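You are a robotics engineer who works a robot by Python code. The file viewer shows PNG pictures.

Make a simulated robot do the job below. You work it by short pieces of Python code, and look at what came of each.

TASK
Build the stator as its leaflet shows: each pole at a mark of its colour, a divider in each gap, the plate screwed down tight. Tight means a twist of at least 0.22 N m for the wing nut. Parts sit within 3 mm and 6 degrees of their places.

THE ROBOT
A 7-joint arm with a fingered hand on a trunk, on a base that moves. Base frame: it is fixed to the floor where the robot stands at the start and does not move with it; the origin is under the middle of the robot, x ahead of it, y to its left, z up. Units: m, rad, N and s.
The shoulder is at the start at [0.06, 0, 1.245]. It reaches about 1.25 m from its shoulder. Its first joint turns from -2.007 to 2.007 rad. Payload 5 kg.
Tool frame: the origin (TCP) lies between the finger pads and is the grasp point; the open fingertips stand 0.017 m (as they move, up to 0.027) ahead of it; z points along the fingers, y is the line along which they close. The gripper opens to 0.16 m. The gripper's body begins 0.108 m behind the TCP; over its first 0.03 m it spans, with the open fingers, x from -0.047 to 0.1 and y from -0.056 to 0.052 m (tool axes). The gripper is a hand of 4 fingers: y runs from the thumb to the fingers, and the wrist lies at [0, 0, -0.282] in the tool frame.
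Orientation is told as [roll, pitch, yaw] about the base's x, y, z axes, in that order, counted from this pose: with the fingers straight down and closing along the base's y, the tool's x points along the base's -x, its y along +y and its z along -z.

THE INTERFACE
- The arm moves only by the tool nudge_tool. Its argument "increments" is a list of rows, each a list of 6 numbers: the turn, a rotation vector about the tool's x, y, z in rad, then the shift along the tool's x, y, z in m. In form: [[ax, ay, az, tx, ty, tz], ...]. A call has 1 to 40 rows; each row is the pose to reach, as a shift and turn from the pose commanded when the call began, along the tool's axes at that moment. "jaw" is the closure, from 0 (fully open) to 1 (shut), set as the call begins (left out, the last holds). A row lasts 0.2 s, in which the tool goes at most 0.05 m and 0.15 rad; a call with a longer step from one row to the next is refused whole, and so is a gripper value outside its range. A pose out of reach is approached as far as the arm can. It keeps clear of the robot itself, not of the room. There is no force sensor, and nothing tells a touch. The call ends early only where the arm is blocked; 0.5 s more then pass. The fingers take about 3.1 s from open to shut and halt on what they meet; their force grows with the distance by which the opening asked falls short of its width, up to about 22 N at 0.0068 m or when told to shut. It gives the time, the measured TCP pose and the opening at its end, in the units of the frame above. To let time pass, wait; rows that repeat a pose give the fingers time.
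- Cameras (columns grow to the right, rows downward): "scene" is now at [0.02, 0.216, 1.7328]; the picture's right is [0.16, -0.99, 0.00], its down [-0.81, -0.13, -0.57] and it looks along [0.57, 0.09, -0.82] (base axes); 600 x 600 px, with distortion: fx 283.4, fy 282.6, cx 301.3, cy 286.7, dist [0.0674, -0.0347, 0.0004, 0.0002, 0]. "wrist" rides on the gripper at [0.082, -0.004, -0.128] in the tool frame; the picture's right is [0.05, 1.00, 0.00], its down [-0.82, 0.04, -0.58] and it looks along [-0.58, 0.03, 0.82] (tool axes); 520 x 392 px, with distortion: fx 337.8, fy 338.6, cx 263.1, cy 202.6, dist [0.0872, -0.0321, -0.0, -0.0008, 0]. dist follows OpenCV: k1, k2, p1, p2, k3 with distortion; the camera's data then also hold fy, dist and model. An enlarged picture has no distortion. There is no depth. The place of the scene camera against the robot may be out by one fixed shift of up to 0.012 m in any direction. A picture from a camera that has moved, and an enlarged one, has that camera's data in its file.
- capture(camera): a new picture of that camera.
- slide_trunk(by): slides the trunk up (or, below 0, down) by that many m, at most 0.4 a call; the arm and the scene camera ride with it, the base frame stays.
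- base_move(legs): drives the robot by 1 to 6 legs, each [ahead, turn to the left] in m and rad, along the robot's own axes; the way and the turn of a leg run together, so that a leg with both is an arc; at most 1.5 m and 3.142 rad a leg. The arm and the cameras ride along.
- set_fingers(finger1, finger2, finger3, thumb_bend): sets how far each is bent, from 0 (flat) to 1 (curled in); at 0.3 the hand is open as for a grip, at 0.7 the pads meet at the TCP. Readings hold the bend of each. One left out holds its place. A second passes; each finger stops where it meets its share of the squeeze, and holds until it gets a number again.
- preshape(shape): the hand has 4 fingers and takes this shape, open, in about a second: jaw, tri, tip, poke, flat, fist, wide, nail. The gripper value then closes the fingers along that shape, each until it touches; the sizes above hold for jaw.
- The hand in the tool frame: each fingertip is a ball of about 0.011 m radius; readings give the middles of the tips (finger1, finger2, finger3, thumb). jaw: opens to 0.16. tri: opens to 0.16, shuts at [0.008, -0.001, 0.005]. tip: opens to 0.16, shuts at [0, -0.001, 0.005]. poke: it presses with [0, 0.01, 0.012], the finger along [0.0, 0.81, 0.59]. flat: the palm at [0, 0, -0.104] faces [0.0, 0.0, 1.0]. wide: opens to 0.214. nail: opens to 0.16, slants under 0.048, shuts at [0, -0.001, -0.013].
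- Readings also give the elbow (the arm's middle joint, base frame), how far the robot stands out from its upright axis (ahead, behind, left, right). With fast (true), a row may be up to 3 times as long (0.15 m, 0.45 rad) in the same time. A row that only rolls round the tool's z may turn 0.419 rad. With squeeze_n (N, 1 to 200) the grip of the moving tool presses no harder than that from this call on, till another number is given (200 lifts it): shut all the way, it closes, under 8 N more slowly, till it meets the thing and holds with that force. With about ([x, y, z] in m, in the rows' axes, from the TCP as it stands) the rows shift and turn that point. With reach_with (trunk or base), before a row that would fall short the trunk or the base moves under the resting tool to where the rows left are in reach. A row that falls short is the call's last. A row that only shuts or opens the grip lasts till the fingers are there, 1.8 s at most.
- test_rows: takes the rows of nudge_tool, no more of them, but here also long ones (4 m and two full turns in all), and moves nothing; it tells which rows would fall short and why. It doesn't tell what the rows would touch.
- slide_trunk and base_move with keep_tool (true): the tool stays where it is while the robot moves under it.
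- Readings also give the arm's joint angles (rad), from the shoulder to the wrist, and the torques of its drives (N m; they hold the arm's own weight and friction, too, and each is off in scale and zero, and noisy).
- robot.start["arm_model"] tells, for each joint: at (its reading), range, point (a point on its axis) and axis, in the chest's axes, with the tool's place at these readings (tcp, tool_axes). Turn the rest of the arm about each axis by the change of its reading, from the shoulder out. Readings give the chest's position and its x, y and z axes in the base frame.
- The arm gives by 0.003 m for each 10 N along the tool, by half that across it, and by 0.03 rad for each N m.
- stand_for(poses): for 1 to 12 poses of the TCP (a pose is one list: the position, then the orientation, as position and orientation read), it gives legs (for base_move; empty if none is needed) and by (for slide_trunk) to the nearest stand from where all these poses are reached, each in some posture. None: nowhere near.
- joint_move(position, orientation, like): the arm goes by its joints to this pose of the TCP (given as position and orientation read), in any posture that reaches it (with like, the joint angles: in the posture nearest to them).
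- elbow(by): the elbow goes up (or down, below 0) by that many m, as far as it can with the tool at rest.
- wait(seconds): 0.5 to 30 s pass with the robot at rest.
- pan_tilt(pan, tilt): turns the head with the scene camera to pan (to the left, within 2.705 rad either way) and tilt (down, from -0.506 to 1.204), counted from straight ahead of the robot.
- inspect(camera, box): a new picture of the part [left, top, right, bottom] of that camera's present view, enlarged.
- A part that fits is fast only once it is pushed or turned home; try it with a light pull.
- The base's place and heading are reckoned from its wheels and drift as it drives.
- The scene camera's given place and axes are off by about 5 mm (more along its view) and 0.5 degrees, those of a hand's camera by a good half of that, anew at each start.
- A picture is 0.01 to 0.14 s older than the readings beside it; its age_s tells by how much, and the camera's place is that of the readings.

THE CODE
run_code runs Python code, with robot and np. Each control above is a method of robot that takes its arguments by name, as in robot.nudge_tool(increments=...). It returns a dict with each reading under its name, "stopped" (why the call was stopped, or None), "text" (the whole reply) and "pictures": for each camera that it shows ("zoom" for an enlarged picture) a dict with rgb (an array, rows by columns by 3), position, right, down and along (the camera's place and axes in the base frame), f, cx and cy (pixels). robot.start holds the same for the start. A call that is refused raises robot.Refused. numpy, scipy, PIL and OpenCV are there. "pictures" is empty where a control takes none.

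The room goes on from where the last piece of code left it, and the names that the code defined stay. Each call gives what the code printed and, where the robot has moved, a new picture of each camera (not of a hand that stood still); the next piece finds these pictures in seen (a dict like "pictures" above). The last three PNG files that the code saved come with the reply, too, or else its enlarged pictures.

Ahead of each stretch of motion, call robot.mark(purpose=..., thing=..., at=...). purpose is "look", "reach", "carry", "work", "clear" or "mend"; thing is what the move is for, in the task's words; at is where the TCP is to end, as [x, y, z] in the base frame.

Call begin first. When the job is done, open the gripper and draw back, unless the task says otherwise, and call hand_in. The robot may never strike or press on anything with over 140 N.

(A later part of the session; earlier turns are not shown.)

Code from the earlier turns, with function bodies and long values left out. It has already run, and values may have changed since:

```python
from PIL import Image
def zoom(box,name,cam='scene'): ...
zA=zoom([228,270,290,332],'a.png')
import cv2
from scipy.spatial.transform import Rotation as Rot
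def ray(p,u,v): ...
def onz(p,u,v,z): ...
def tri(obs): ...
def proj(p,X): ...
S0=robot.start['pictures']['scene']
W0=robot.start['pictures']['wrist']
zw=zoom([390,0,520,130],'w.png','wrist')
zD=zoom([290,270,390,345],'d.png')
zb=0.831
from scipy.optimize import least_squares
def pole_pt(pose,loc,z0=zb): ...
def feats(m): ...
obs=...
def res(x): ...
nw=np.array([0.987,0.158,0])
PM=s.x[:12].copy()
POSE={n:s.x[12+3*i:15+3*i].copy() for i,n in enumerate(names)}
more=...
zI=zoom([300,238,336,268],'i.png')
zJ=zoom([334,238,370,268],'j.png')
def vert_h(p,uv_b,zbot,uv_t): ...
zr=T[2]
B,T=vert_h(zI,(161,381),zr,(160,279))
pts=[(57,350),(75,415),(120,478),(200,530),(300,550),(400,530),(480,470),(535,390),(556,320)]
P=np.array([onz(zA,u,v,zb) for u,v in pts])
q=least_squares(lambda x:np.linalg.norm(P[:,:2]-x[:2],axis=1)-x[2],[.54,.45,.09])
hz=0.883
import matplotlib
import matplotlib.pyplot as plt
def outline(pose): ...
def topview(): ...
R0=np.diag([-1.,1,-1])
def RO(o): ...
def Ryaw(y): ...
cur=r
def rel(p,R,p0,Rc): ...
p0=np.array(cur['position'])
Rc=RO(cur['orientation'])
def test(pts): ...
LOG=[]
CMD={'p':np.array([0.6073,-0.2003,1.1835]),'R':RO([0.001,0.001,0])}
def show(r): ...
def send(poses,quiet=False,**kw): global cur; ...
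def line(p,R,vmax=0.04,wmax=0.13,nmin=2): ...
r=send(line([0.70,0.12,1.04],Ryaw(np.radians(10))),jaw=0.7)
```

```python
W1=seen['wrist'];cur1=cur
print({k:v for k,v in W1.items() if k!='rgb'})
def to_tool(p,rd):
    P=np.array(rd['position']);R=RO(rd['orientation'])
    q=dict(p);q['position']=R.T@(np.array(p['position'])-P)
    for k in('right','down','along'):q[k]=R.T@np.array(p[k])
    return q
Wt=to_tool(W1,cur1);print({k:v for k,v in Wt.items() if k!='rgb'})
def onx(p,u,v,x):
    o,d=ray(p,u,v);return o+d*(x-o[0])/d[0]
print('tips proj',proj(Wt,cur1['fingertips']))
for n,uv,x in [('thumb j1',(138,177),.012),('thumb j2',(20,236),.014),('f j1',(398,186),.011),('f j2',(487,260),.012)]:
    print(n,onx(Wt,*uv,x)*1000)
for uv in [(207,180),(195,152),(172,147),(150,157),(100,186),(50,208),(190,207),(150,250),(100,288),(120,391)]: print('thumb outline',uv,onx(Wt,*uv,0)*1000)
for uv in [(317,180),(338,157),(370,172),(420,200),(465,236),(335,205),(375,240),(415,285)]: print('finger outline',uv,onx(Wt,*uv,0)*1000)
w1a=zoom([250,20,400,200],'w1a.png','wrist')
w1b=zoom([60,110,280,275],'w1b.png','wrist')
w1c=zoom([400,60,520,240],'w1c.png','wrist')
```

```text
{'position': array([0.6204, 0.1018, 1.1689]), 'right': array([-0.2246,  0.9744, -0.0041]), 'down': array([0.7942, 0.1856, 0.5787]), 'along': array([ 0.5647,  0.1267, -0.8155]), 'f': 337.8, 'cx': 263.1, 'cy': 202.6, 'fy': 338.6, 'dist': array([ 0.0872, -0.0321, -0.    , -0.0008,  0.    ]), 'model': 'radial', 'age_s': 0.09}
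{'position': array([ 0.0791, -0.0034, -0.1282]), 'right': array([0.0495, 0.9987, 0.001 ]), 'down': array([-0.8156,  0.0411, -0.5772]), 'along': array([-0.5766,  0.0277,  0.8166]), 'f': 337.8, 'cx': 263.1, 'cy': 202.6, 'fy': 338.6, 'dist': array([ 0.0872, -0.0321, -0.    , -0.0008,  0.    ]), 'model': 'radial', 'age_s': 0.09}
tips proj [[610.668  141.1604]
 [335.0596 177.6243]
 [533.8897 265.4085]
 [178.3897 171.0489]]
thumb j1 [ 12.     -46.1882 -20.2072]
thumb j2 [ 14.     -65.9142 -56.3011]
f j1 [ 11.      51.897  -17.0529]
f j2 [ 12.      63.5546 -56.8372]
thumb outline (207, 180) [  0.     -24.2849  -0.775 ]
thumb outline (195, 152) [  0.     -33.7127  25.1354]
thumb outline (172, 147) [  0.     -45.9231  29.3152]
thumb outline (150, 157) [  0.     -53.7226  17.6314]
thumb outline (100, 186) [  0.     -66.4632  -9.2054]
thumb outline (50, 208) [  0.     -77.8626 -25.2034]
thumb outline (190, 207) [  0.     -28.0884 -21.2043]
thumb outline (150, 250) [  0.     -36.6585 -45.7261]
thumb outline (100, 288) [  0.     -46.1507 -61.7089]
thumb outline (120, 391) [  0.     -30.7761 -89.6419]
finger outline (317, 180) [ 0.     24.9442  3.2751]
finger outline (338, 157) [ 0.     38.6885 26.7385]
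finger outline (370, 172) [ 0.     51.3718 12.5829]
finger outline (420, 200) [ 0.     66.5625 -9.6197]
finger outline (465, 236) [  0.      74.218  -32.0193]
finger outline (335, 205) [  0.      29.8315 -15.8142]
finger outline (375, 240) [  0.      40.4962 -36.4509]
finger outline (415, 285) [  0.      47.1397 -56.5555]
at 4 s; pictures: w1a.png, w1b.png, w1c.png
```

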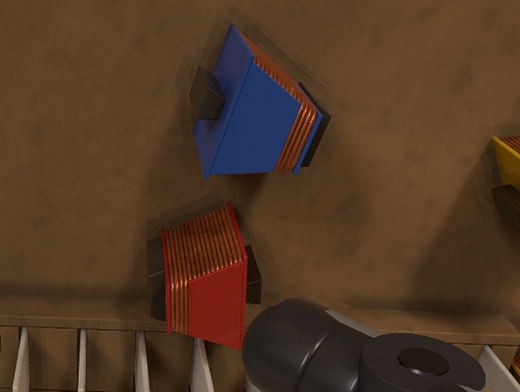

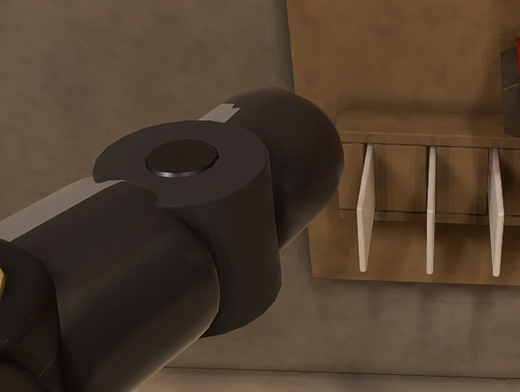

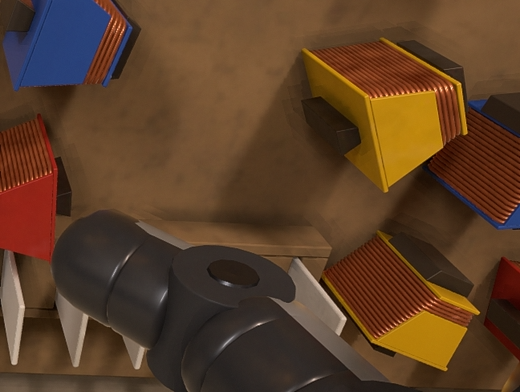

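```python
# leaflet stand
zL=zoom([150,205,250,305],'L.png')
a=onz(S0,215,298,0.822);b=onz(S0,95,302,0.822);print('leaf bottom',a,b)
dirn=(b-a)/np.linalg.norm(b-a)
for uv,ref in [((201,218),a),((68,220),b)]:
    o,d=ray(S0,*uv);t=((ref-o)@dirn)/(d@dirn);print('leaf top',o+d*t)
print('foot',onz(S0,221,260,.822),onz(S0,216,293,.822))
# camera-derived tool pose against the command
for W,c,pc in [(W0,robot.start,np.array([0.6073,-0.2003,1.1835])),(W1,cur1,CMD['p'])]:
    Rcam=np.stack([W['right'],W['down'],W['along']],1);print(Rcam.T@(pc-W['position']))
print((np.stack([W0['right'],W0['down'],W0['along']],1).T@RO([.001,.001,0])),'\n',np.stack([W1['right'],W1['down'],W1['along']],1).T@CMD['R'])
print(cur1['bend'],cur1['fingertips'])
zH=zoom([315,150,415,250],'h.png')
```

```text
leaf bottom [0.545  0.6319 0.822 ] [0.4599 1.0577 0.822 ]
leaf top [0.6901 0.6609 1.0846]
leaf top [0.6193 1.0896 1.0725]
foot [0.7301 0.6696 0.822 ] [0.5675 0.6357 0.822 ]
[-0.0016 -0.006   0.1516]
[ 0.0004 -0.008   0.1524]
[[ 0.0505  0.9988 -0.0001]
 [-0.8149  0.0412 -0.5781]
 [-0.5773  0.0292  0.816 ]] 
 [[ 0.052   0.9986  0.0041]
 [-0.8144  0.0449 -0.5787]
 [-0.5781  0.0267  0.8155]]
[0.02, 0.58, 0.01, 0.58] [[0.0302, 0.1225, -0.0125], [0.0001, 0.0336, 0.0059], [-0.03, 0.1251, -0.0142], [0.0007, -0.0377, 0.0046]]
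at 4 s; pictures: L.png, h.png
```

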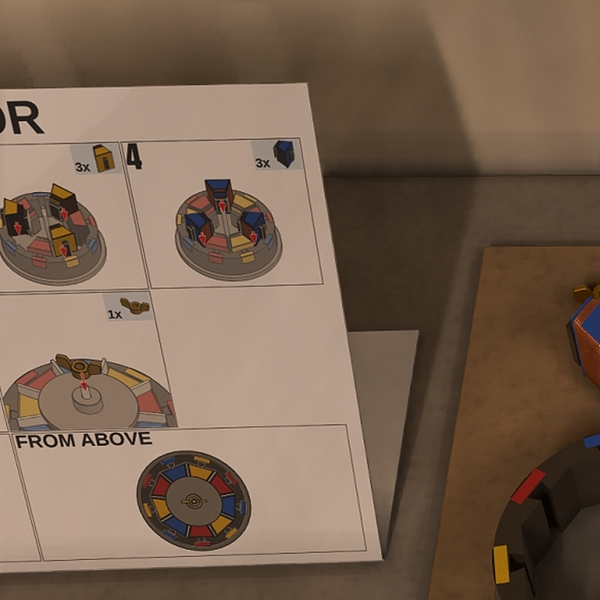

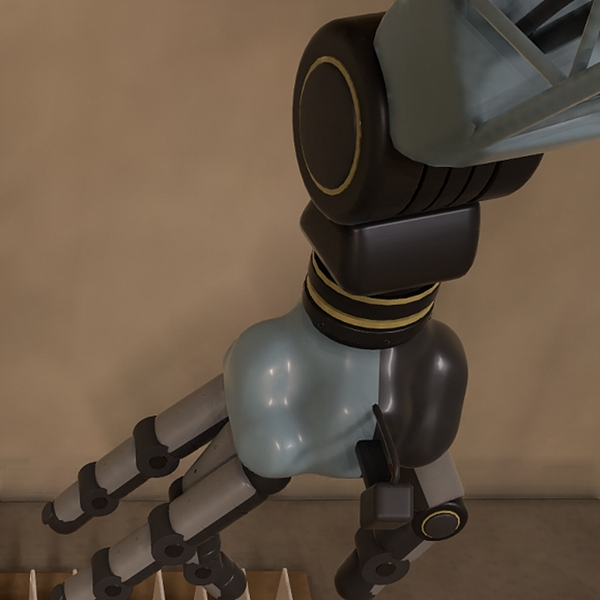

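```python
HC=np.array([0.5445,0.456]);ZF=0.836;ROUT=0.0695
SLOT={'B':[30,-90,150],'Y':[-10,-130,110],'R':[-50,-170,70]}
def seg(a,b,n=12): return np.linspace(np.array(a,float),np.array(b,float),n)
def hand_pts(op=0.0):
    o=op*1000/2
    th=[(0,-28.7-o,4.5),(0,-41.6-.8*o,-20),(0,-64-.45*o,-55),(0,-47,-104)]
    f2=[(0,24.7+o,6),(0,42+.8*o,-17),(0,58+.45*o,-57),(0,48,-104)]
    H={'thumb':(np.vstack([seg(th[i],th[i+1]) for i in range(3)]),12),'f2':(np.vstack([seg(f2[i],f2[i+1]) for i in range(3)]),12),
       'f1':(seg((30,124,-14),(30,48,-104),30),11.5),'f3':(seg((-30,124,-14),(-30,48,-104),30),11.5)}
    g=np.array([(x,y,z) for x in np.linspace(-40,40,5) for y in np.linspace(-47,47,6) for z in(-114,-135,-160)]);H['palm']=(g,12)
    H['cam']=(np.array([(x,y,z) for x in(60,75,90) for y in(-14,6) for z in(-118,-140)]),12)
    H['wrist']=(np.array([(0,0,-282.),(0,0,-230)]),75)
    return {k:(v[0]/1000,v[1]/1000) for k,v in H.items()}
def pole_cloud(pose,z0):
    o=outline(pose);o[:,2]=z0;P=[]
    Wo,Wi,D,H=PM[:4]
    top=np.array([[-D*t,(Wo+(Wi-Wo)*t)/2*s_,H] for t in np.linspace(0,1,12) for s_ in np.linspace(-1,1,13)])
    return np.vstack([pole_pt(pose,top-[0,0,dz],z0) for dz in(0,.008,.016,.024)])
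DIV0=[np.array([.7625,.3135])+i*(np.array([.799,.096])-[.7625,.3135])/8 for i in range(9)]
def static_clouds():
    C={'rod':np.array([[*HC,z] for z in np.arange(.84,.941,.002)])}
    C['div']=np.array([[*(a+t*nw[:2]),z] for a in DIV0 for t in np.linspace(0,.031,9) for z in(.904,.895,.885,.875)])
    a=np.array([0.545,0.6319,0.822]);b=np.array([0.6901,0.6609,1.0846]);l=np.array([-.196,.98,0])
    C['leaf']=np.array([a+(b-a)*t+l*s_ for t in np.linspace(0,1,80) for s_ in np.arange(0,.2,.005)])
    return C
def grasp_pose(pose,z0,beta,alpha=2,t0=0.003,dyaw=0,h=0.058,flip=False):
    # pinch centre (middle of the two tip balls) on the pole, tool leaning about the pinch line
    c=pole_pt(pose,[-PM[2]/2,-t0*np.sign(beta),h],z0)[0]
    R=Ryaw(pose[2]-np.pi/2+np.radians(dyaw))@Rot.from_rotvec([np.radians(-alpha),0,0]).as_matrix()@Rot.from_rotvec([0,np.radians(beta),0]).as_matrix()
    return c-R@np.array([0,-0.002,0.0052]),R
def clear(p,R,C,op=0.008):
    out={}
    for k,(P,rad) in hand_pts(op).items():
        Q=P@R.T+p
        for n,c in C.items():
            d=np.sqrt(((Q[:,None]-c[None])**2).sum(2)).min()-rad-(0.004 if n=='rod' else 0)
            if d<0.012: out[k+'/'+n]=round(d*1000,1)
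        d=(0.995-Q@nw).min()-rad
        if d<0.04: out[k+'/wall']=round(d*1000,1)
    return out
p,R=grasp_pose([0,0,np.pi/2],0,30);print(R, R@[.082,0,-.128],R@[0,.124,-.014])
def slot_pose(th): t=np.radians(th);return np.array([HC[0]+ROUT*np.cos(t),HC[1]+ROUT*np.sin(t),t])
for beta in(20,30):
    print('beta',beta)
    for n in POSE:
        C=static_clouds()
        for m in POSE:
            if m!=n and 'RYB'.index(m[0])>='RYB'.index(n[0]): C[m]=pole_cloud(POSE[m],zb)
        print(' ',n,clear(*grasp_pose(POSE[n],zb,beta),C))
    for c in SLOT:
        for th in SLOT[c]:
            C=static_clouds()
            for m in POSE:
                if 'RYB'.index(m[0])>='RYB'.index(c): C[m]=pole_cloud(POSE[m],zb)
            print(' ',c,th,clear(*grasp_pose(slot_pose(th),ZF,beta),C,op=0.006))
```

```text
[[-0.866   0.     -0.5   ]
 [-0.0174  0.9994  0.0302]
 [ 0.4997  0.0349 -0.8655]] [-0.007  -0.0053  0.1518] [0.007  0.1235 0.0164]
beta 20
  Y1 {}
  R1 {}
  B1 {}
  R2 {'f3/div': np.float64(-4.9), 'f3/Y2': np.float64(10.8)}
  B2 {}
  R3 {'thumb/div': np.float64(7.3), 'f3/div': np.float64(-4.5)}
  Y2 {'thumb/B3': np.float64(7.4)}
  B3 {}
  Y3 {'f1/div': np.float64(9.7)}
  B 30 {'thumb/rod': np.float64(-0.6), 'f3/B1': np.float64(5.0)}
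  B -90 {'thumb/rod': np.float64(-0.6)}
  B 150 {'thumb/rod': np.float64(-0.6)}
  Y -10 {'thumb/rod': np.float64(-0.6), 'f3/B3': np.float64(6.4)}
  Y -130 {'thumb/rod': np.float64(-0.6)}
  Y 110 {'thumb/rod': np.float64(-0.6)}
  R -50 {'thumb/rod': np.float64(-0.6)}
  R -170 {'thumb/rod': np.float64(-0.6)}
  R 70 {'thumb/rod': np.float64(-0.6), 'f1/leaf': np.float64(6.4)}
beta 30
  Y1 {}
  R1 {}
  B1 {}
  R2 {'f3/div': np.float64(-6.0), 'f3/Y2': np.float64(8.1)}
  B2 {}
  R3 {'thumb/div': np.float64(2.7), 'f3/div': np.float64(-8.9), 'wrist/wall': np.float64(2.6)}
  Y2 {'thumb/B3': np.float64(6.1)}
  B3 {}
  Y3 {}
  B 30 {'thumb/rod': np.float64(2.9), 'f3/B1': np.float64(-1.1)}
  B -90 {'thumb/rod': np.float64(2.9)}
  B 150 {'thumb/rod': np.float64(2.9)}
  Y -10 {'thumb/rod': np.float64(2.9), 'f3/B3': np.float64(0.8)}
  Y -130 {'thumb/rod': np.float64(2.9)}
  Y 110 {'thumb/rod': np.float64(2.9)}
  R -50 {'thumb/rod': np.float64(2.9)}
  R -170 {'thumb/rod': np.float64(2.9)}
  R 70 {'thumb/rod': np.float64(2.9), 'f1/leaf': np.float64(6.5)}
at 4 s; pictures: none, as the robot has not moved
```

```python
def fmt(d): return {k:float(v) for k,v in d.items()}
for n,th in(('R1',70),('R2',-50),('R3',-170)):
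    C=static_clouds();C2=static_clouds()
    for m in POSE:
        if m!=n and not(m=='R1') and not (n=='R3' and m=='R2'): C[m]=pole_cloud(POSE[m],zb)
        if m[0]!='R': C2[m]=pole_cloud(POSE[m],zb)
    for beta,dy,t0 in[(30,0,.003),(27,3,.003),(25,6,.002),(25,9,.001),(20,9,.002),(-30,0,.003),(-25,-5,.002)]:
        print(n,beta,dy,fmt(clear(*grasp_pose(POSE[n],zb,beta,dyaw=dy,t0=t0),C)),'|',fmt(clear(*grasp_pose(slot_pose(th),ZF,beta,dyaw=dy,t0=t0),C2,op=.006)))
```

```text
R1 30 0 {} | {'thumb/rod': 2.9, 'f1/leaf': 6.5}
R1 27 3 {} | {'thumb/rod': 4.1, 'f1/leaf': 9.6}
R1 25 6 {} | {'thumb/rod': 4.8}
R1 25 9 {'f3/Y3': 8.4} | {'thumb/rod': 6.0}
R1 20 9 {'f3/Y3': 10.0} | {'thumb/rod': 5.4}
R1 -30 0 {'f1/Y3': -3.1} | {'thumb/rod': 2.9, 'f1/leaf': 4.7}
R1 -25 -5 {'f1/Y3': -3.0} | {'thumb/rod': 4.2, 'f1/leaf': -3.4}
R2 30 0 {'f3/div': -6.0, 'f3/Y2': 8.1} | {'thumb/rod': 2.9}
R2 27 3 {'f3/div': -5.6, 'f3/Y2': 8.0} | {'thumb/rod': 4.1}
R2 25 6 {'f3/div': -3.4, 'f3/Y2': 9.8} | {'thumb/rod': 4.8}
R2 25 9 {'f3/div': 1.8} | {'thumb/rod': 6.0, 'f3/Y3': 9.5}
R2 20 9 {'f3/div': 1.7} | {'thumb/rod': 5.4, 'f3/Y3': 11.9}
R2 -30 0 {'palm/wall': 27.7, 'cam/wall': 5.5, 'wrist/wall': -47.8} | {'thumb/rod': 2.9, 'f1/B3': 7.7}
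R2 -25 -5 {'f3/div': 11.0, 'cam/wall': 11.7, 'wrist/wall': -28.1} | {'thumb/rod': 4.2, 'f1/Y3': 6.0}
R3 30 0 {'thumb/div': 2.7, 'f3/div': -8.9, 'wrist/wall': 2.6} | {'thumb/rod': 2.9}
R3 27 3 {'thumb/div': 2.7, 'f3/div': -5.1, 'wrist/wall': 16.2} | {'thumb/rod': 4.1}
R3 25 6 {'thumb/div': 3.0, 'f3/div': 1.5, 'wrist/wall': 26.8} | {'thumb/rod': 4.8}
R3 25 9 {'thumb/div': 2.7, 'f3/div': 7.3, 'wrist/wall': 28.8} | {'thumb/rod': 6.0}
R3 20 9 {'thumb/div': 3.9, 'f3/div': 10.0} | {'thumb/rod': 5.4}
R3 -30 0 {'f1/Y3': -4.8} | {'thumb/rod': 2.9}
R3 -25 -5 {'f1/Y3': -0.3} | {'thumb/rod': 4.2}
at 4 s; pictures: none, as the robot has not moved
```

```python
def test(poses):
    return robot.test_rows(increments=[[float(v) for v in rel(p,R,CMD['p'],CMD['R'])] for p,R in poses])['text'].split('\nfingertips')[0]
GP=dict(beta=20,dyaw=8,t0=0.002)
pg,Rg=grasp_pose(POSE['R1'],zb,**GP);ps,Rs=grasp_pose(slot_pose(70),ZF,**GP)
up=np.array([0,0,1.])
print(pg,ps,test([(pg+.05*up,Rg),(pg,Rg),(pg+.07*up,Rg),(ps+.06*up,Rs),(ps,Rs)]))
robot.mark(purpose='reach',thing='red pole',at=list(map(float,pg)))
r=send(line(pg+.05*up,Rg),jaw=0.72)
```

```text
[0.5698 0.3038 0.894 ] [0.5669 0.5073 0.899 ] every row is in reach
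t 8.3 stop None pos [0.5661, 0.3032, 0.9458] ori [  2.46  19.94 -93.05] open 0.0451 
 meas-cmd mm [-3.7 -0.6  1.8] rot deg [-0.07 -0.31 -0.01] 
 tips [0.0, 0.0326, 0.0063] [-0.0001, -0.0348, 0.0034] q [-0.12, 0.653, 0.333, 2.149, 0.497, 0.208, -0.051] tau [0.77, -33.34, 4.4, -8.32, -0.07, 0.01, 0.01] elbow [0.3921, 0.0563, 1.6164] chest z 1.2442
at 8 s; pictures: scene, wrist
```

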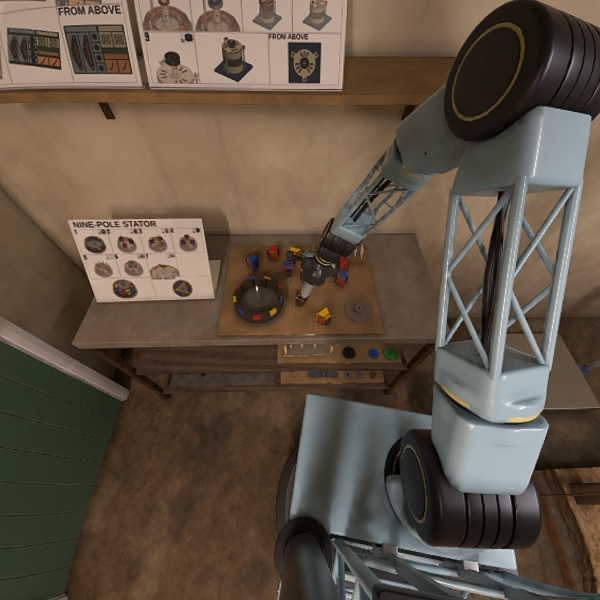

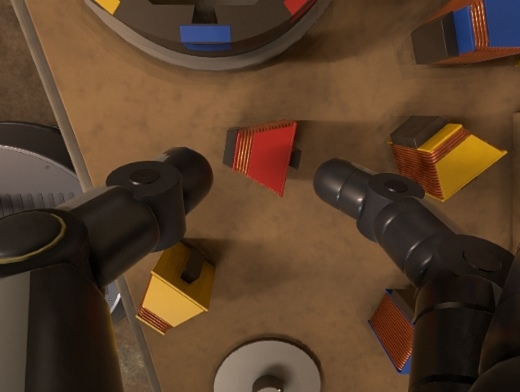

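```python
import time
W2=seen['wrist'];cur2=cur
t=time.time()
w2a=zoom([205,108,325,208],'w2a.png','wrist')
w2b=zoom([90,0,320,80],'w2b.png','wrist')
w2c=zoom([380,0,520,210],'w2c.png','wrist')
print(time.time()-t)
print({k:v for k,v in w2a.items() if k!='rgb'})
Rcam=np.stack([W2['right'],W2['down'],W2['along']],1);print(Rcam.T@(CMD['p']-W2['position']),Rcam.T@(cur['position']-W2['position']));print(Rcam.T@CMD['R'],'\n',Rcam.T@RO(cur['orientation']))
for W,c in [(W0,robot.start),(W1,cur1)]:
    Rcam=np.stack([W['right'],W['down'],W['along']],1);print(Rcam.T@(c['position']-W['position']));print(Rcam.T@RO(c['orientation']))
```

```text
2.1160213947296143
{'position': array([0.5605, 0.3373, 1.0921]), 'right': array([ 0.9982, -0.0176,  0.0575]), 'down': array([-0.0323, -0.9633,  0.2666]), 'along': array([ 0.0507, -0.2679, -0.9621]), 'f': 1335.0, 'cx': 252.4, 'cy': 370.3, 'age_s': 0.115}
[ 0.0014 -0.0076  0.152 ] [-0.0022 -0.0063  0.1502]
[[ 0.0547  0.9985 -0.0042]
 [-0.8145  0.0422 -0.5788]
 [-0.5776  0.0351  0.8155]] 
 [[ 0.053   0.9986  0.001 ]
 [-0.815   0.0439 -0.5779]
 [-0.577   0.0298  0.8162]]
[-0.0016 -0.006   0.1516]
[[ 0.0505  0.9988 -0.0001]
 [-0.8149  0.0412 -0.5781]
 [-0.5773  0.0292  0.816 ]]
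[-0.0004 -0.0094  0.1504]
[[ 0.0495  0.9987  0.001 ]
 [-0.8156  0.0411 -0.5772]
 [-0.5766  0.0277  0.8166]]
at 8 s; pictures: w2a.png, w2b.png, w2c.png
```

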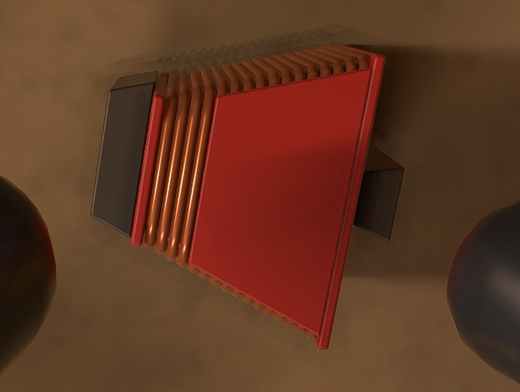

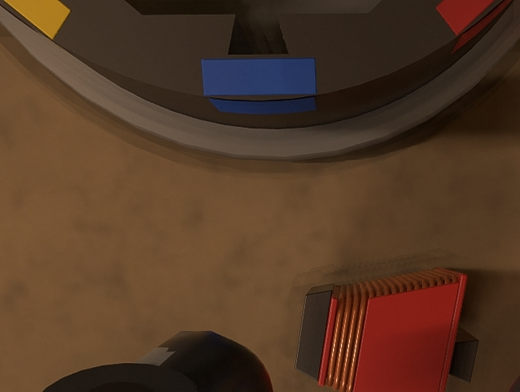

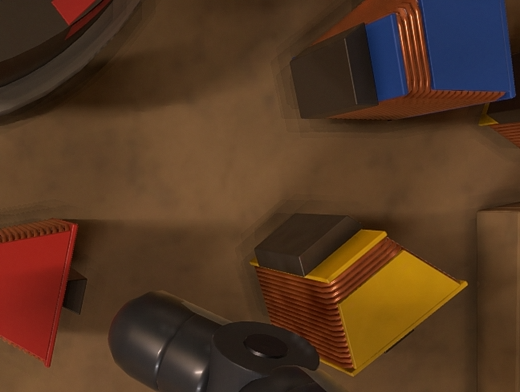

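```python
w2d=zoom([110,235,240,340],'w2d.png','wrist')
w2e=zoom([200,280,430,392],'w2e.png','wrist')
w2f=zoom([165,0,245,60],'w2f.png','wrist')
w2g=robot.inspect(camera='wrist',box=[380,105,520,210])['pictures']['zoom']
w2h=robot.inspect(camera='wrist',box=[400,0,520,90])['pictures']['zoom']
w2i=robot.inspect(camera='wrist',box=[140,130,240,215])['pictures']['zoom']
w2j=robot.inspect(camera='wrist',box=[295,140,395,225])['pictures']['zoom']
```

```text
at 8 s; pictures: w2d.png, w2e.png, w2f.png
```

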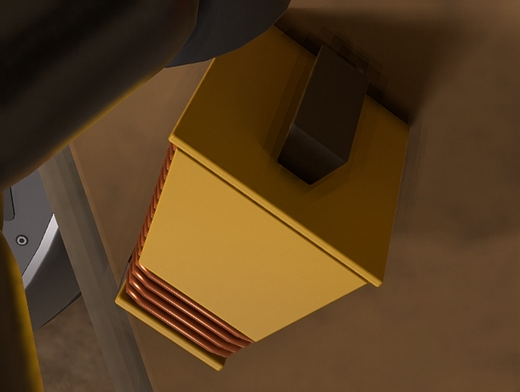

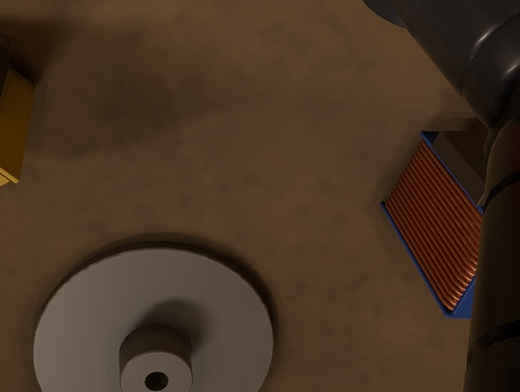

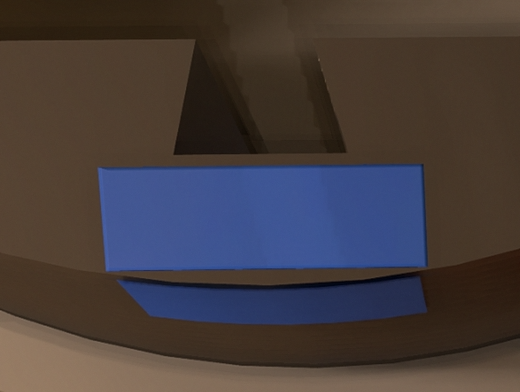

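```python
def corr(p,d):
    # d: shift (camera axes) and turn (camera axes)
    Rm=np.stack([p['right'],p['down'],p['along']],1).astype(float)
    U,_,Vt=np.linalg.svd(Rm);Rm=U@Vt
    q=dict(p);q['position']=np.array(p['position'])+Rm@d[:3];R2=Rm@Rot.from_rotvec(d[3:6]).as_matrix()
    q['right'],q['down'],q['along']=R2.T;return q
O=[]  # (cam, picture, object, {feature:uv})
for n,(p,o) in list(obs.items())+list(more.items()): O.append(('s',p,n,o))
O+=[('w',w1a,'B2',dict(OR=(252,52),OL=(205,178),ORb=(232,23),OLb=(192,125),IR=(323,114),IL=(297,175),IRb=(301,82))),
    ('w',w1a,'R3',dict(OL=(247,250),OLb=(231,201),OR=(242,348),IL=(165,271),IR=(167,331),ILb=(161,228),TL=(261,273),TR=(260,304))),
    ('w',w1c,'Y3',dict(OR=(369,98),OL=(386,192),ORb=(303,48),IR=(462,83),IL=(467,134),IRb=(383,38))),
    ('w',w1c,'Y2',dict(OR=(365,340),OL=(447,371),ORb=(323,281),IR=(441,294),IL=(478,313),IRb=(379,232))),
    ('w',w2a,'R1',dict(OL=(385,56),OR=(327,349),IL=(155,96),IR=(131,243),TL=(404,166),TR=(389,240),SL=(107,91),SR=(91,215))),
    ('w',w2c,'Y3',dict(OL=(467,284),OR=(353,376),IL=(384,230),IR=(333,279),IRb=(249,264))),
    ('w',w2c,'B3',dict(OR=(516,96),IR=(403,95),IL=(392,15))),
    ('w',w2d,'Y1',dict(OL=(169,137),OR=(383,284),ORb=(410,124),IL=(115,302),IR=(220,371),TL=(292,123),TR=(348,163),TLb=(321,44),TRb=(369,68))),
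    ('w',w2e,'B2',dict(IRb=(420,132),ILb=(380,203),IL=(448,319)))]
names=list(POSE)
HUB=[('w',zw,(461.5,63)),('s',zD,(412,301)),('w',w2e,(156,381))]
def unpack(x): return x[:6],x[6:12],x[12],x[13:25],x[25:52].reshape(9,3),x[52:55]
def res(x,det=False):
    dw,ds,z0,m,P,hub=unpack(x);F=feats(m);r=[]
    for c,p,n,o in O:
        q=corr(p,dw if c=='w' else ds)
        e=proj(q,pole_pt(P[names.index(n)],[F[k] for k in o],z0))-np.array(list(o.values()))
        if det: print(c,n,np.round(e,1).tolist())
        r+=list(e.ravel()/1.2)
    for c,p,uv in HUB:
        e=proj(corr(p,dw if c=='w' else ds),hub)[0]-uv;r+=list(e)
        if det: print('hub',e)
    r+=list(dw/[.003,.003,.003,.005,.005,.005])+list(ds/[.008,.008,.01,.009,.009,.009])
    return np.array(r)
x0=np.r_[np.zeros(12),zb,PM,np.concatenate([POSE[n] for n in names]),.571,.097,.851]
s=least_squares(res,x0,loss='soft_l1',x_scale=0.001)
dw,ds,z0,m,P,hub=unpack(s.x);res(s.x,True)
print('dw',dw*1000,'ds',ds*1000,'z0',z0,'m',m*1000,hub);print(P)
```

```text
s Y1 [[-2.1, -1.0], [0.1, 1.3], [-0.8, -2.4], [-0.3, -0.2], [2.2, 0.7], [-1.0, -2.8], [0.2, 1.2], [8.2, -0.0], [1.2, -0.6], [-0.3, -2.7], [-0.3, -0.7], [-0.7, 1.6]]
s R1 [[0.7, 0.6], [-0.2, -0.9], [-0.2, -3.3], [0.0, -0.4], [-2.1, -0.6], [0.2, -0.9], [-0.4, 2.0], [0.6, 0.1], [2.1, 1.2], [-0.7, 0.9]]
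s B1 [[1.3, 0.1], [-0.1, 2.9], [0.8, 1.1], [-0.6, 0.9], [-1.2, -1.0], [-1.5, -0.8], [1.8, -0.5], [0.2, -3.1], [0.1, -1.2], [-0.0, 0.2], [-0.5, 1.5]]
s R2 [[-0.6, -1.0], [-0.1, 2.6], [-1.2, 0.1], [0.5, -1.7], [0.6, 0.4], [1.8, -0.9], [-0.1, 0.3], [0.2, 0.6], [0.4, -0.4], [-0.8, -1.0], [0.1, 0.8], [-0.4, 0.6]]
s B2 [[-0.6, -1.3], [1.2, 0.9], [-0.2, 0.2], [0.2, -0.1], [-0.4, -0.6], [0.7, 0.9], [0.1, 0.7], [-0.3, -0.6], [1.0, -0.3], [-0.4, 0.7], [0.0, 2.5], [0.5, 0.2]]
s R3 [[-0.7, -0.2], [0.9, 5.3], [-0.8, -0.7], [-1.0, -0.7], [-0.5, 0.0], [1.3, -0.7], [0.5, 0.3], [1.5, 1.0], [1.6, 0.4]]
s Y2 [[-0.0, 0.5], [-1.4, -1.0], [-0.5, 1.7], [-0.9, 2.5], [-2.0, 0.9], [0.6, 2.1], [0.2, -2.3], [2.4, -5.1]]
s B3 [[0.3, 0.2], [-0.9, -0.6], [2.3, -2.4], [-0.4, 1.3], [-1.7, 0.3], [1.2, 0.5], [0.1, -0.4], [-1.3, -0.6], [0.1, -1.0]]
s Y3 [[-1.3, 0.1], [-1.2, 1.0], [-2.4, 0.6], [-0.0, -1.2], [-1.0, 2.0], [-0.4, -0.6], [0.3, -2.2], [2.3, -1.5], [1.2, 3.0]]
w B2 [[-0.0, 0.5], [-0.2, -1.8], [0.3, -1.2], [1.5, 4.6], [0.0, 0.5], [-0.5, -1.9], [-7.9, -6.6]]
w R3 [[0.5, 4.7], [-0.2, -1.5], [-0.6, 2.4], [1.7, 11.9], [-0.0, -1.0], [0.5, -3.0], [0.8, 4.2], [-0.1, -1.2]]
w Y3 [[-2.9, -1.1], [-0.3, 0.4], [0.3, 1.2], [-0.4, 0.6], [1.1, -0.3], [1.1, -0.6]]
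w Y2 [[5.3, 2.0], [-2.3, -0.1], [-5.4, -8.6], [-0.1, 3.4], [0.8, 0.2], [-1.8, -1.1]]
w R1 [[-0.9, 0.1], [-0.5, -0.3], [-0.4, -0.3], [0.7, 0.7], [0.5, -0.0], [0.1, 1.1], [1.4, -0.5], [-0.7, -0.4]]
w Y3 [[0.7, -0.2], [-0.1, 0.2], [0.6, 1.7], [-6.4, 1.3], [0.3, -2.3]]
w B3 [[-0.8, 0.4], [1.0, -0.0], [-0.9, 0.0]]
w Y1 [[2.8, -1.2], [-1.0, -1.3], [-1.5, 3.9], [-0.3, 0.8], [-1.4, 0.1], [1.1, -0.2], [-0.5, -1.1], [0.6, 0.8], [-0.4, 11.6]]
w B2 [[0.5, -0.2], [96.7, -69.8], [119.1, -86.7]]
hub [0.0946 0.1397]
hub [0.1277 0.2761]
hub [ 0.0308 -0.0081]
dw [-0.1509  0.102   0.956  -2.5144 -0.7256 -0.5531] ds [-12.3871  -7.897   -9.6664  -3.051   10.4113  -6.7887] z0 0.8356137495666816 m [44.2606 21.8954 31.7204 58.9975  7.0859 19.3197 11.1364 46.9465  8.4759
 12.0889 11.7678 46.8621] [0.5743 0.0953 0.854 ]
[[ 0.5172  0.225   0.8382]
 [ 0.5862  0.3065 -0.1924]
 [ 0.7017  0.5106 -1.9033]
 [ 0.7743  0.4403 -1.1525]
 [ 0.6851  0.1526 -1.6473]
 [ 0.7548  0.1819 -4.4485]
 [ 0.7875  0.3652 -0.1713]
 [ 0.712   0.3831  0.3183]
 [ 0.6975  0.293  -0.8547]]
at 8 s; pictures: none, as the robot has not moved
```

```python
DW,DS,ZB=dw.copy(),ds.copy(),z0;PM=m.copy()
for i,n in enumerate(names): POSE[n]=P[i].copy()
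def orth(M):
    U,_,Vt=np.linalg.svd(M);return U@Vt
def camR(p): return orth(np.stack([p['right'],p['down'],p['along']],1).astype(float))
MNT=[(W0,robot.start),(W1,cur1),(W2,cur2)]
def mount():
    Rm=Rot.from_matrix([RO(c['orientation']).T@camR(W) for W,c in MNT]).mean().as_matrix()
    return np.array([0.082,-0.004,-0.128]),Rm
MP,MR=mount()
def toolpose(W):
    R=camR(W)@MR.T;return np.array(W['position'])-R@MP,R
def sphere_outline(q,c,rad,n=90):
    d=c-q['position'];L=np.linalg.norm(d);d=d/L;a=np.cross(d,[.3,.5,.8]);a/=np.linalg.norm(a);b=np.cross(d,a)
    t=np.linspace(0,2*np.pi,n);k=np.sqrt(1-(rad/L)**2)
    return proj(q,c-d*rad*rad/L+rad*k*(np.outer(np.cos(t),a)+np.outer(np.sin(t),b)))
def drawpts(im,uv,col,sc=1):
    for u,v in uv: cv2.circle(im,(int(round(((u+.5)*sc-.5)*16)),int(round(((v+.5)*sc-.5)*16))),14,col,-1,cv2.LINE_AA,4)
def bright(im,g=0.6): return (255*(im/255.)**g).astype(np.uint8)
ims=[]
for W,c,pics in[(W2,cur2,[w2i,w2j]),(W0,robot.start,[W0]),(W1,cur1,[w1b])]:
    p_,R_=toolpose(W)
    for pic in pics:
        q=corr(pic,DW);im=bright(pic['rgb']).copy()
        for t in c['fingertips']: drawpts(im,sphere_outline(q,p_+R_@np.array(t),0.011),(0,255,0))
        ims.append(im)
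Image.fromarray(np.vstack([np.hstack(ims[:2]),np.hstack(ims[2:])])).save('o.png')
```

```text
at 8 s; pictures: o.png
```

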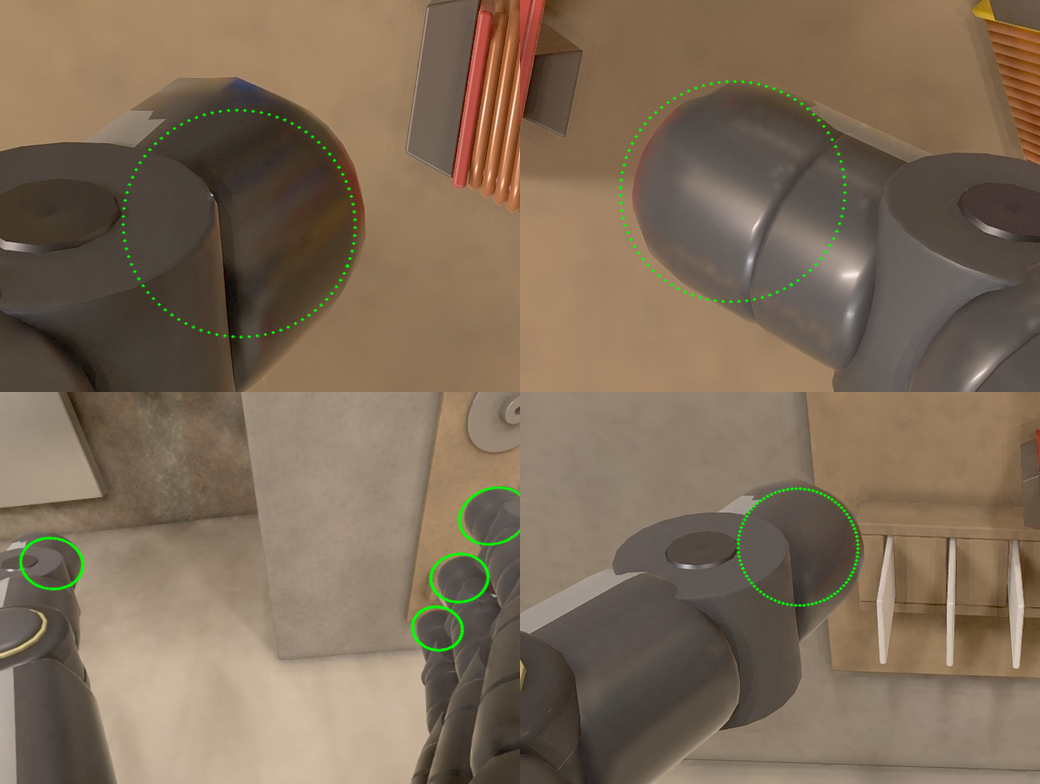

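```python
def in_tool(pic,W):
    p_,R_=toolpose(W);q=corr(pic,DW);q['position']=R_.T@(q['position']-p_)
    for k in('right','down','along'):q[k]=R_.T@q[k]
    return q
q=in_tool(w1b,W1)
near=[(95,174),(130,135),(200,120),(255,138),(270,165),(245,193),(200,206),(157,207)];far=[(278,295),(262,320),(215,337)]
def f(x):
    return [np.linalg.norm(onx(q,u,v,x[3])[1:]-x[:2])-x[2] for u,v in near]+[np.linalg.norm(onx(q,u,v,-x[3])[1:]-x[:2])-x[2] for u,v in far]
sol=least_squares(f,[-.048,-.02,.013,.012],x_scale=.001);print('thumb hinge y,z,r,hw',sol.x*1000,sol.fun*1000)
q1=in_tool(W1,W1)
for x in(.012,.016): print('j2',onx(q1,18,238,x)*1000)
for uv in[(45,210),(70,199),(100,186)]:
    print(uv,onx(q1,*uv,0.0)*1000,onx(q1,*uv,0.008)*1000)
w2k=zoom([0,130,240,330],'w2k.png','wrist')
zM=zoom([285,255,345,315],'m.png')
```

```text
thumb hinge y,z,r,hw [-46.6462 -18.6772  13.1132  12.9395] [-0.1373  0.1848  0.4347 -0.7763  0.2156  0.7651  0.0844 -0.5086 -0.5473
  0.4299 -0.1451]
j2 [ 12.     -70.4088 -52.111 ]
j2 [ 16.     -66.5858 -56.4461]
(45, 210) [  0.     -81.3359 -23.4943] [  8.     -73.7431 -33.6996]
(70, 199) [  0.     -75.9465 -15.9316] [  8.     -68.8835 -26.8805]
(100, 186) [  0.     -68.5624  -5.85  ] [  8.     -62.2256 -17.7903]
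at 8 s; pictures: w2k.png, m.png
```

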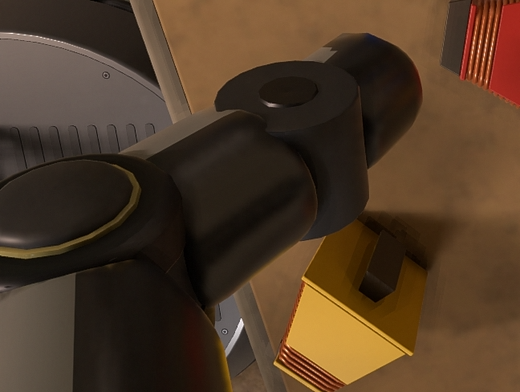

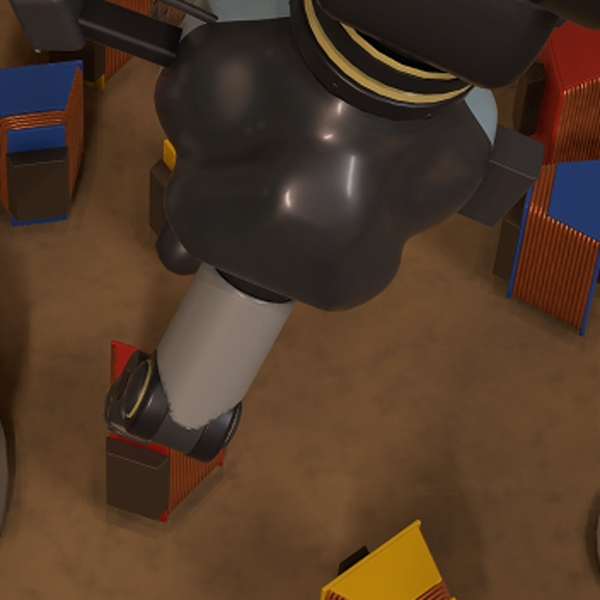

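```python
HC=HC+np.array([0.0005,0.0025]);ZF=ZB+0.005
def thumb_surface(op):
    o=op*1000/2;j1=np.array([-39.6-.8*o,-19.3]);j2=np.array([-63-.45*o,-55]);P=[]
    t=np.linspace(0,2*np.pi,48)
    for c,r_,hw in[(j1,13.1,13),(j2,15,16)]:
        for x in(-hw,0,hw): P+=[(x,c[0]+r_*np.cos(a),c[1]+r_*np.sin(a)) for a in t]
    d=(j2-j1)/np.linalg.norm(j2-j1);n=np.array([-d[1],d[0]])
    for s_ in np.linspace(0,1,20):
        c=j1+(j2-j1)*s_
        for a in t:
            k=13/(abs(np.cos(a))**3+abs(np.sin(a))**3)**(1/3);P.append((k*np.cos(a),*(c+n*k*np.sin(a))))
    return np.array(P)/1000
def rod_clear(p,R,op):
    Q=thumb_surface(op)@R.T+p;Q=Q[Q[:,2]<ZB+0.112]
    return round((np.linalg.norm(Q[:,:2]-HC,axis=1).min()-0.004)*1000,1)
for beta,dy,t0 in[(20,8,.002),(20,9,.003),(24,8,.002),(25,8,.003),(25,5,.003),(28,5,.003),(30,3,.003),(30,0,.003)]:
    g=grasp_pose(slot_pose(70),ZF,beta,dyaw=dy,t0=t0);print(beta,dy,t0,rod_clear(*g,0),rod_clear(*g,.004),rod_clear(*g,.008))

# ---------- edge fit ----------
from scipy.spatial import ConvexHull
from scipy.ndimage import map_coordinates,gaussian_filter1d
def prism(poly,z0,z1): return np.array([[u,v,z0] for u,v in poly]+[[u,v,z1] for u,v in poly])
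def sym(half): return half+[(u,-v) for u,v in half[::-1]]
PS=dict(Wo=44.3,Wi=21.9,D=31.7,H=59,tf=1.5,st=7.0,sw=19.3,sb=24,sm=1.0,sz0=11.5,sz1=47,tl=8.5,tw0=8.4,tw1=12,tz0=11.8,tz1=47,Dc=23,cw0=40.5,cw1=25.5)
def pole_parts(S):
    g={k:v/1000 for k,v in S.items()};D=g['D'];H=g['H'];tf=g['tf']
    return dict(of=prism(sym([(0,g['Wo']/2),(-tf,g['Wo']/2)]),0,H),
      inf=prism(sym([(-D+tf,g['Wi']/2),(-D,g['Wi']/2)]),0,H),
      body=prism(sym([(-tf,g['Wo']/2-.0005),(-D+tf,g['Wi']/2+.0003)]),0.0005,H-.001),
      cap=prism(sym([(-tf,g['cw0']/2),(-g['Dc'],g['cw1']/2)]),H-.001,H-.0002),
      tongue=prism(sym([(g['tl'],g['tw1']/2),(0,g['tw0']/2)]),g['tz0'],g['tz1']),
      shoe=prism(sym([(-D,g['sb']/2),(-D-g['st'],g['sw']/2)]),g['sz0'],g['sz1']))
def prism_topo(V):
    n=len(V)//2;c=V.mean(0);faces=[list(range(n)),list(range(n,2*n))]+[[i,(i+1)%n,(i+1)%n+n,i+n] for i in range(n)]
    N=[];d=[]
    for f_ in faces:
        nn=np.cross(V[f_[1]]-V[f_[0]],V[f_[2]]-V[f_[0]]);nn/=np.linalg.norm(nn)
        if nn@(V[f_[0]]-c)<0: nn=-nn
        N.append(nn);d.append(nn@V[f_[0]])
    E=[(i,(i+1)%n,0,2+i) for i in range(n)]+[(i+n,(i+1)%n+n,1,2+i) for i in range(n)]+[(i,i+n,2+i,2+(i-1)%n) for i in range(n)]
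    return np.array(N),np.array(d),E
def blocked(o,X,N,d,eps=0.0):
    # does the segment o->X pass through the convex body N x<=d
    D_=X-o;den=D_@N.T;num=(d+eps)-o@N.T
    with np.errstate(divide='ignore',invalid='ignore'): t=num/den
    t0=np.where(den<0,t,-np.inf).max(1);t1=np.where(den>0,t,np.inf).min(1)
    L=np.linalg.norm(D_,axis=1)
    return (t0<t1)&(t0<1-0.0008/L)&(t1>0)
def T_of(pose6):
    return Rot.from_rotvec(pose6[3:6]).as_matrix(),np.array(pose6[:3])
def p6(pose,z): return np.array([pose[0],pose[1],z,0,0,pose[2]])
def finger_balls(W,c):
    p_,R_=toolpose(W);t=np.array(c['fingertips'])*1000;B=[]
    o=-t[3][1]-37.7;th=[t[3],(0,-46.6-.8*o,-18.7),(0,-67-.45*o,-56),(0,-47,-104)]
    o=t[1][1]-33.6;f2=[t[1],(0,50+.8*o,-17),(0,61+.45*o,-57),(0,48,-104)]
    for ch,rr in((th,[13,16,19,17]),(f2,[11.5,15,16,15]),([t[0],(30,48,-104)],[13,15]),([t[2],(-30,48,-104)],[13,15])):
        for i in range(len(ch)-1):
            for s_ in np.linspace(0,1,8 if len(ch)>2 else 20): B.append([*(p_+R_@(np.array(ch[i])*(1-s_)+np.array(ch[i+1])*s_)/1000),(rr[i]*(1-s_)+rr[i+1]*s_)/1000])
    return np.array(B)
def ball_block(o,X,B):
    if B is None: return np.zeros(len(X),bool)
    D_=X-o;L=np.linalg.norm(D_,axis=1);D_=D_/L[:,None];C=B[:,:3]-o;t=D_@C.T
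    d2=(C**2).sum(1)[None]-t**2
    return ((d2<B[:,3][None]**2)&(t<L[:,None]+.003)&(t>0)).any(1)
def samples(parts,pose6,q,B=None,others=(),skip=('body',),crease=('cap',),step=0.001):
    R,t=T_of(pose6);o=R.T@(q['position']-t);topo={k:prism_topo(V) for k,V in parts.items()};out=[]
    for k,V in parts.items():
        if k in skip: continue
        N,d,E=topo[k];front=(N@o-d)>0
        for ei,(i,j,a,b) in enumerate(E):
            if k.startswith(crease):
                if a!=1 or not front[1] or (k=='cap' and ei==len(V)//2+3): continue
            elif front[a]==front[b]: continue
            L=np.linalg.norm(V[j]-V[i])
            if L<0.003: continue
            ts=np.linspace(0.0012/L,1-0.0012/L,max(2,int(L/step)));X=V[i]+np.outer(ts,V[j]-V[i]);ok=np.ones(len(X),bool)
            for k2 in parts:
                if k2!=k and not k2.startswith(crease): ok&=~blocked(o,X,*topo[k2][:2],eps=0.0002 if not k.startswith(crease) else -0.0003)
            Xw=X@R.T+t;ok&=~ball_block(q['position'],Xw,B)
            for Nw,dw_ in others: ok&=~blocked(q['position'],Xw,Nw,dw_,eps=.001)
            uv=proj(q,Xw);h,w=q['rgb'].shape[:2];ok&=(uv[:,0]>6)&(uv[:,0]<w-7)&(uv[:,1]>6)&(uv[:,1]<h-7)
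            e=uv[-1]-uv[0]
            if np.linalg.norm(e)<4: continue
            e/=np.linalg.norm(e)
            out+=[(k,i,j,tt,-e[1],e[0],*u) for tt,u in zip(ts[ok],uv[ok])]
    return out
def prep(pic):
    if 'lab' not in pic:
        im=cv2.GaussianBlur((pic['rgb']/255.).astype(np.float32)**0.6,(0,0),0.8)
        g=im.mean(2,keepdims=True);pic['lab']=np.concatenate([g,1.3*(im-g)],2)
    return pic['lab']
def detect(pic,S,win):
    lab=prep(pic);n=np.array([s_[4:6] for s_ in S]);uv=np.array([s_[6:8] for s_ in S]);k=np.arange(-win-2,win+2.01,0.5);tg=np.stack([n[:,1],-n[:,0]],1)
    prof=0
    for a in(-2,-1,0,1,2):
        Pp=uv[:,None]+n[:,None]*k[None,:,None]+a*tg[:,None]
        prof=prof+np.stack([map_coordinates(lab[...,c],[Pp[...,1],Pp[...,0]],order=1,mode='nearest') for c in range(4)],2)/5
    g=np.linalg.norm(gaussian_filter1d(prof,1.2,axis=1,order=1),axis=2)*2
    sc=(g*np.exp(-0.5*(k/(0.9*win))**2))[:,4:-4];i=sc.argmax(1)+4;ar=np.arange(len(i))
    a,b,c=g[ar,i-1],g[ar,i],g[ar,i+1];off=np.clip(0.5*(a-c)/np.minimum(a-2*b+c,-1e-9),-1,1)
    ok=(b>=a)&(b>=c)&(b>0.008)
    return uv+n*(k[i]+0.5*off)[:,None],n,ok,np.clip(b/0.03,0,1)
def pts_of(parts,S):
    return np.array([parts[s_[0]][s_[1]]*(1-s_[3])+parts[s_[0]][s_[2]]*s_[3] for s_ in S])
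def overlay(pic,q,parts,pose6,S,det=None,sc=2):
    R,t=T_of(pose6);im=cv2.resize(bright(pic['rgb'],.7),None,fx=sc,fy=sc,interpolation=cv2.INTER_CUBIC)
    drawpts(im,proj(q,pts_of(parts,S)@R.T+t),(0,255,0),sc)
    return im
def fit_pose(pics,parts,pose6,free,dcam,B=None,others=(),wins=(10,6,3,2.5),prior=None,**kw):
    pose6=np.array(pose6,float);base=pose6.copy();Rb,tb=T_of(base)
    def mk(x):
        d=np.zeros(6);d[free]=x;return np.r_[tb+d[:3],(Rot.from_rotvec(d[3:])*Rot.from_matrix(Rb)).as_rotvec()]
    x=np.zeros(len(free));Q=[corr(p,dcam) for p in pics]
    for win in wins:
        D_=[]
        for p,q in zip(pics,Q):
            S=samples(parts,mk(x),q,B,others,**kw)
            if len(S)<3: continue
            uv,n,ok,w=detect(p,S,win);D_.append((q,pts_of(parts,S)[ok],uv[ok],n[ok],w[ok]))
        def f(x):
            R,t=T_of(mk(x));r=np.concatenate([((proj(q,X@R.T+t)-uv)*n).sum(1)*w for q,X,uv,n,w in D_])
            return r if prior is None else np.r_[r,x/np.array(prior)]
        s_=least_squares(f,x,loss='cauchy',f_scale=max(0.7,win/4),x_scale=0.001);x=s_.x
    r=s_.fun;cov=np.linalg.pinv(s_.jac.T@s_.jac)
    return mk(x),dict(n=len(r),med=round(float(np.median(np.abs(r))),2),inl=round(float((np.abs(r)<1.2).mean()),2),sd=np.round(np.sqrt(np.diag(cov))*1000,2))
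parts=pole_parts(PS);B2=finger_balls(W2,cur2)
ims=[]
for n,pic in[('R1',w2a),('Y1',w2d),('Y3',w2g)]:
    ps_,info=fit_pose([pic],parts,p6(POSE[n],ZB),[0,1,5],DW,B2,wins=(6,4,3));print(n,ps_,info,POSE[n])
    q=corr(pic,DW);Image.fromarray(overlay(pic,q,parts,ps_,samples(parts,ps_,q,B2))).save(n+'.png')
```

```text
20 8 0.002 0.6 -0.2 -0.9
20 9 0.003 2.0 1.3 0.7
24 8 0.002 1.8 1.0 0.3
25 8 0.003 2.9 2.1 1.5
25 5 0.003 0.9 -0.0 -0.8
28 5 0.003 1.8 0.9 0.1
30 3 0.003 1.1 0.1 -0.7
30 0 0.003 -0.6 -1.8 -2.9
R1 [ 0.5862  0.3064  0.8356  0.      0.     -0.2002] {'n': 228, 'med': 0.4, 'inl': 0.89, 'sd': array([0.02, 0.02, 1.66])} [ 0.5862  0.3065 -0.1924]
Y1 [0.5174 0.2253 0.8356 0.     0.     0.8285] {'n': 206, 'med': 0.44, 'inl': 0.83, 'sd': array([0.03, 0.05, 2.93])} [0.5172 0.225  0.8382]
Y3 [ 0.6972  0.293   0.8356  0.      0.     -0.8619] {'n': 173, 'med': 0.36, 'inl': 0.94, 'sd': array([0.04, 0.04, 1.9 ])} [ 0.6975  0.293  -0.8547]
at 8 s; pictures: R1.png, Y1.png, Y3.png
```

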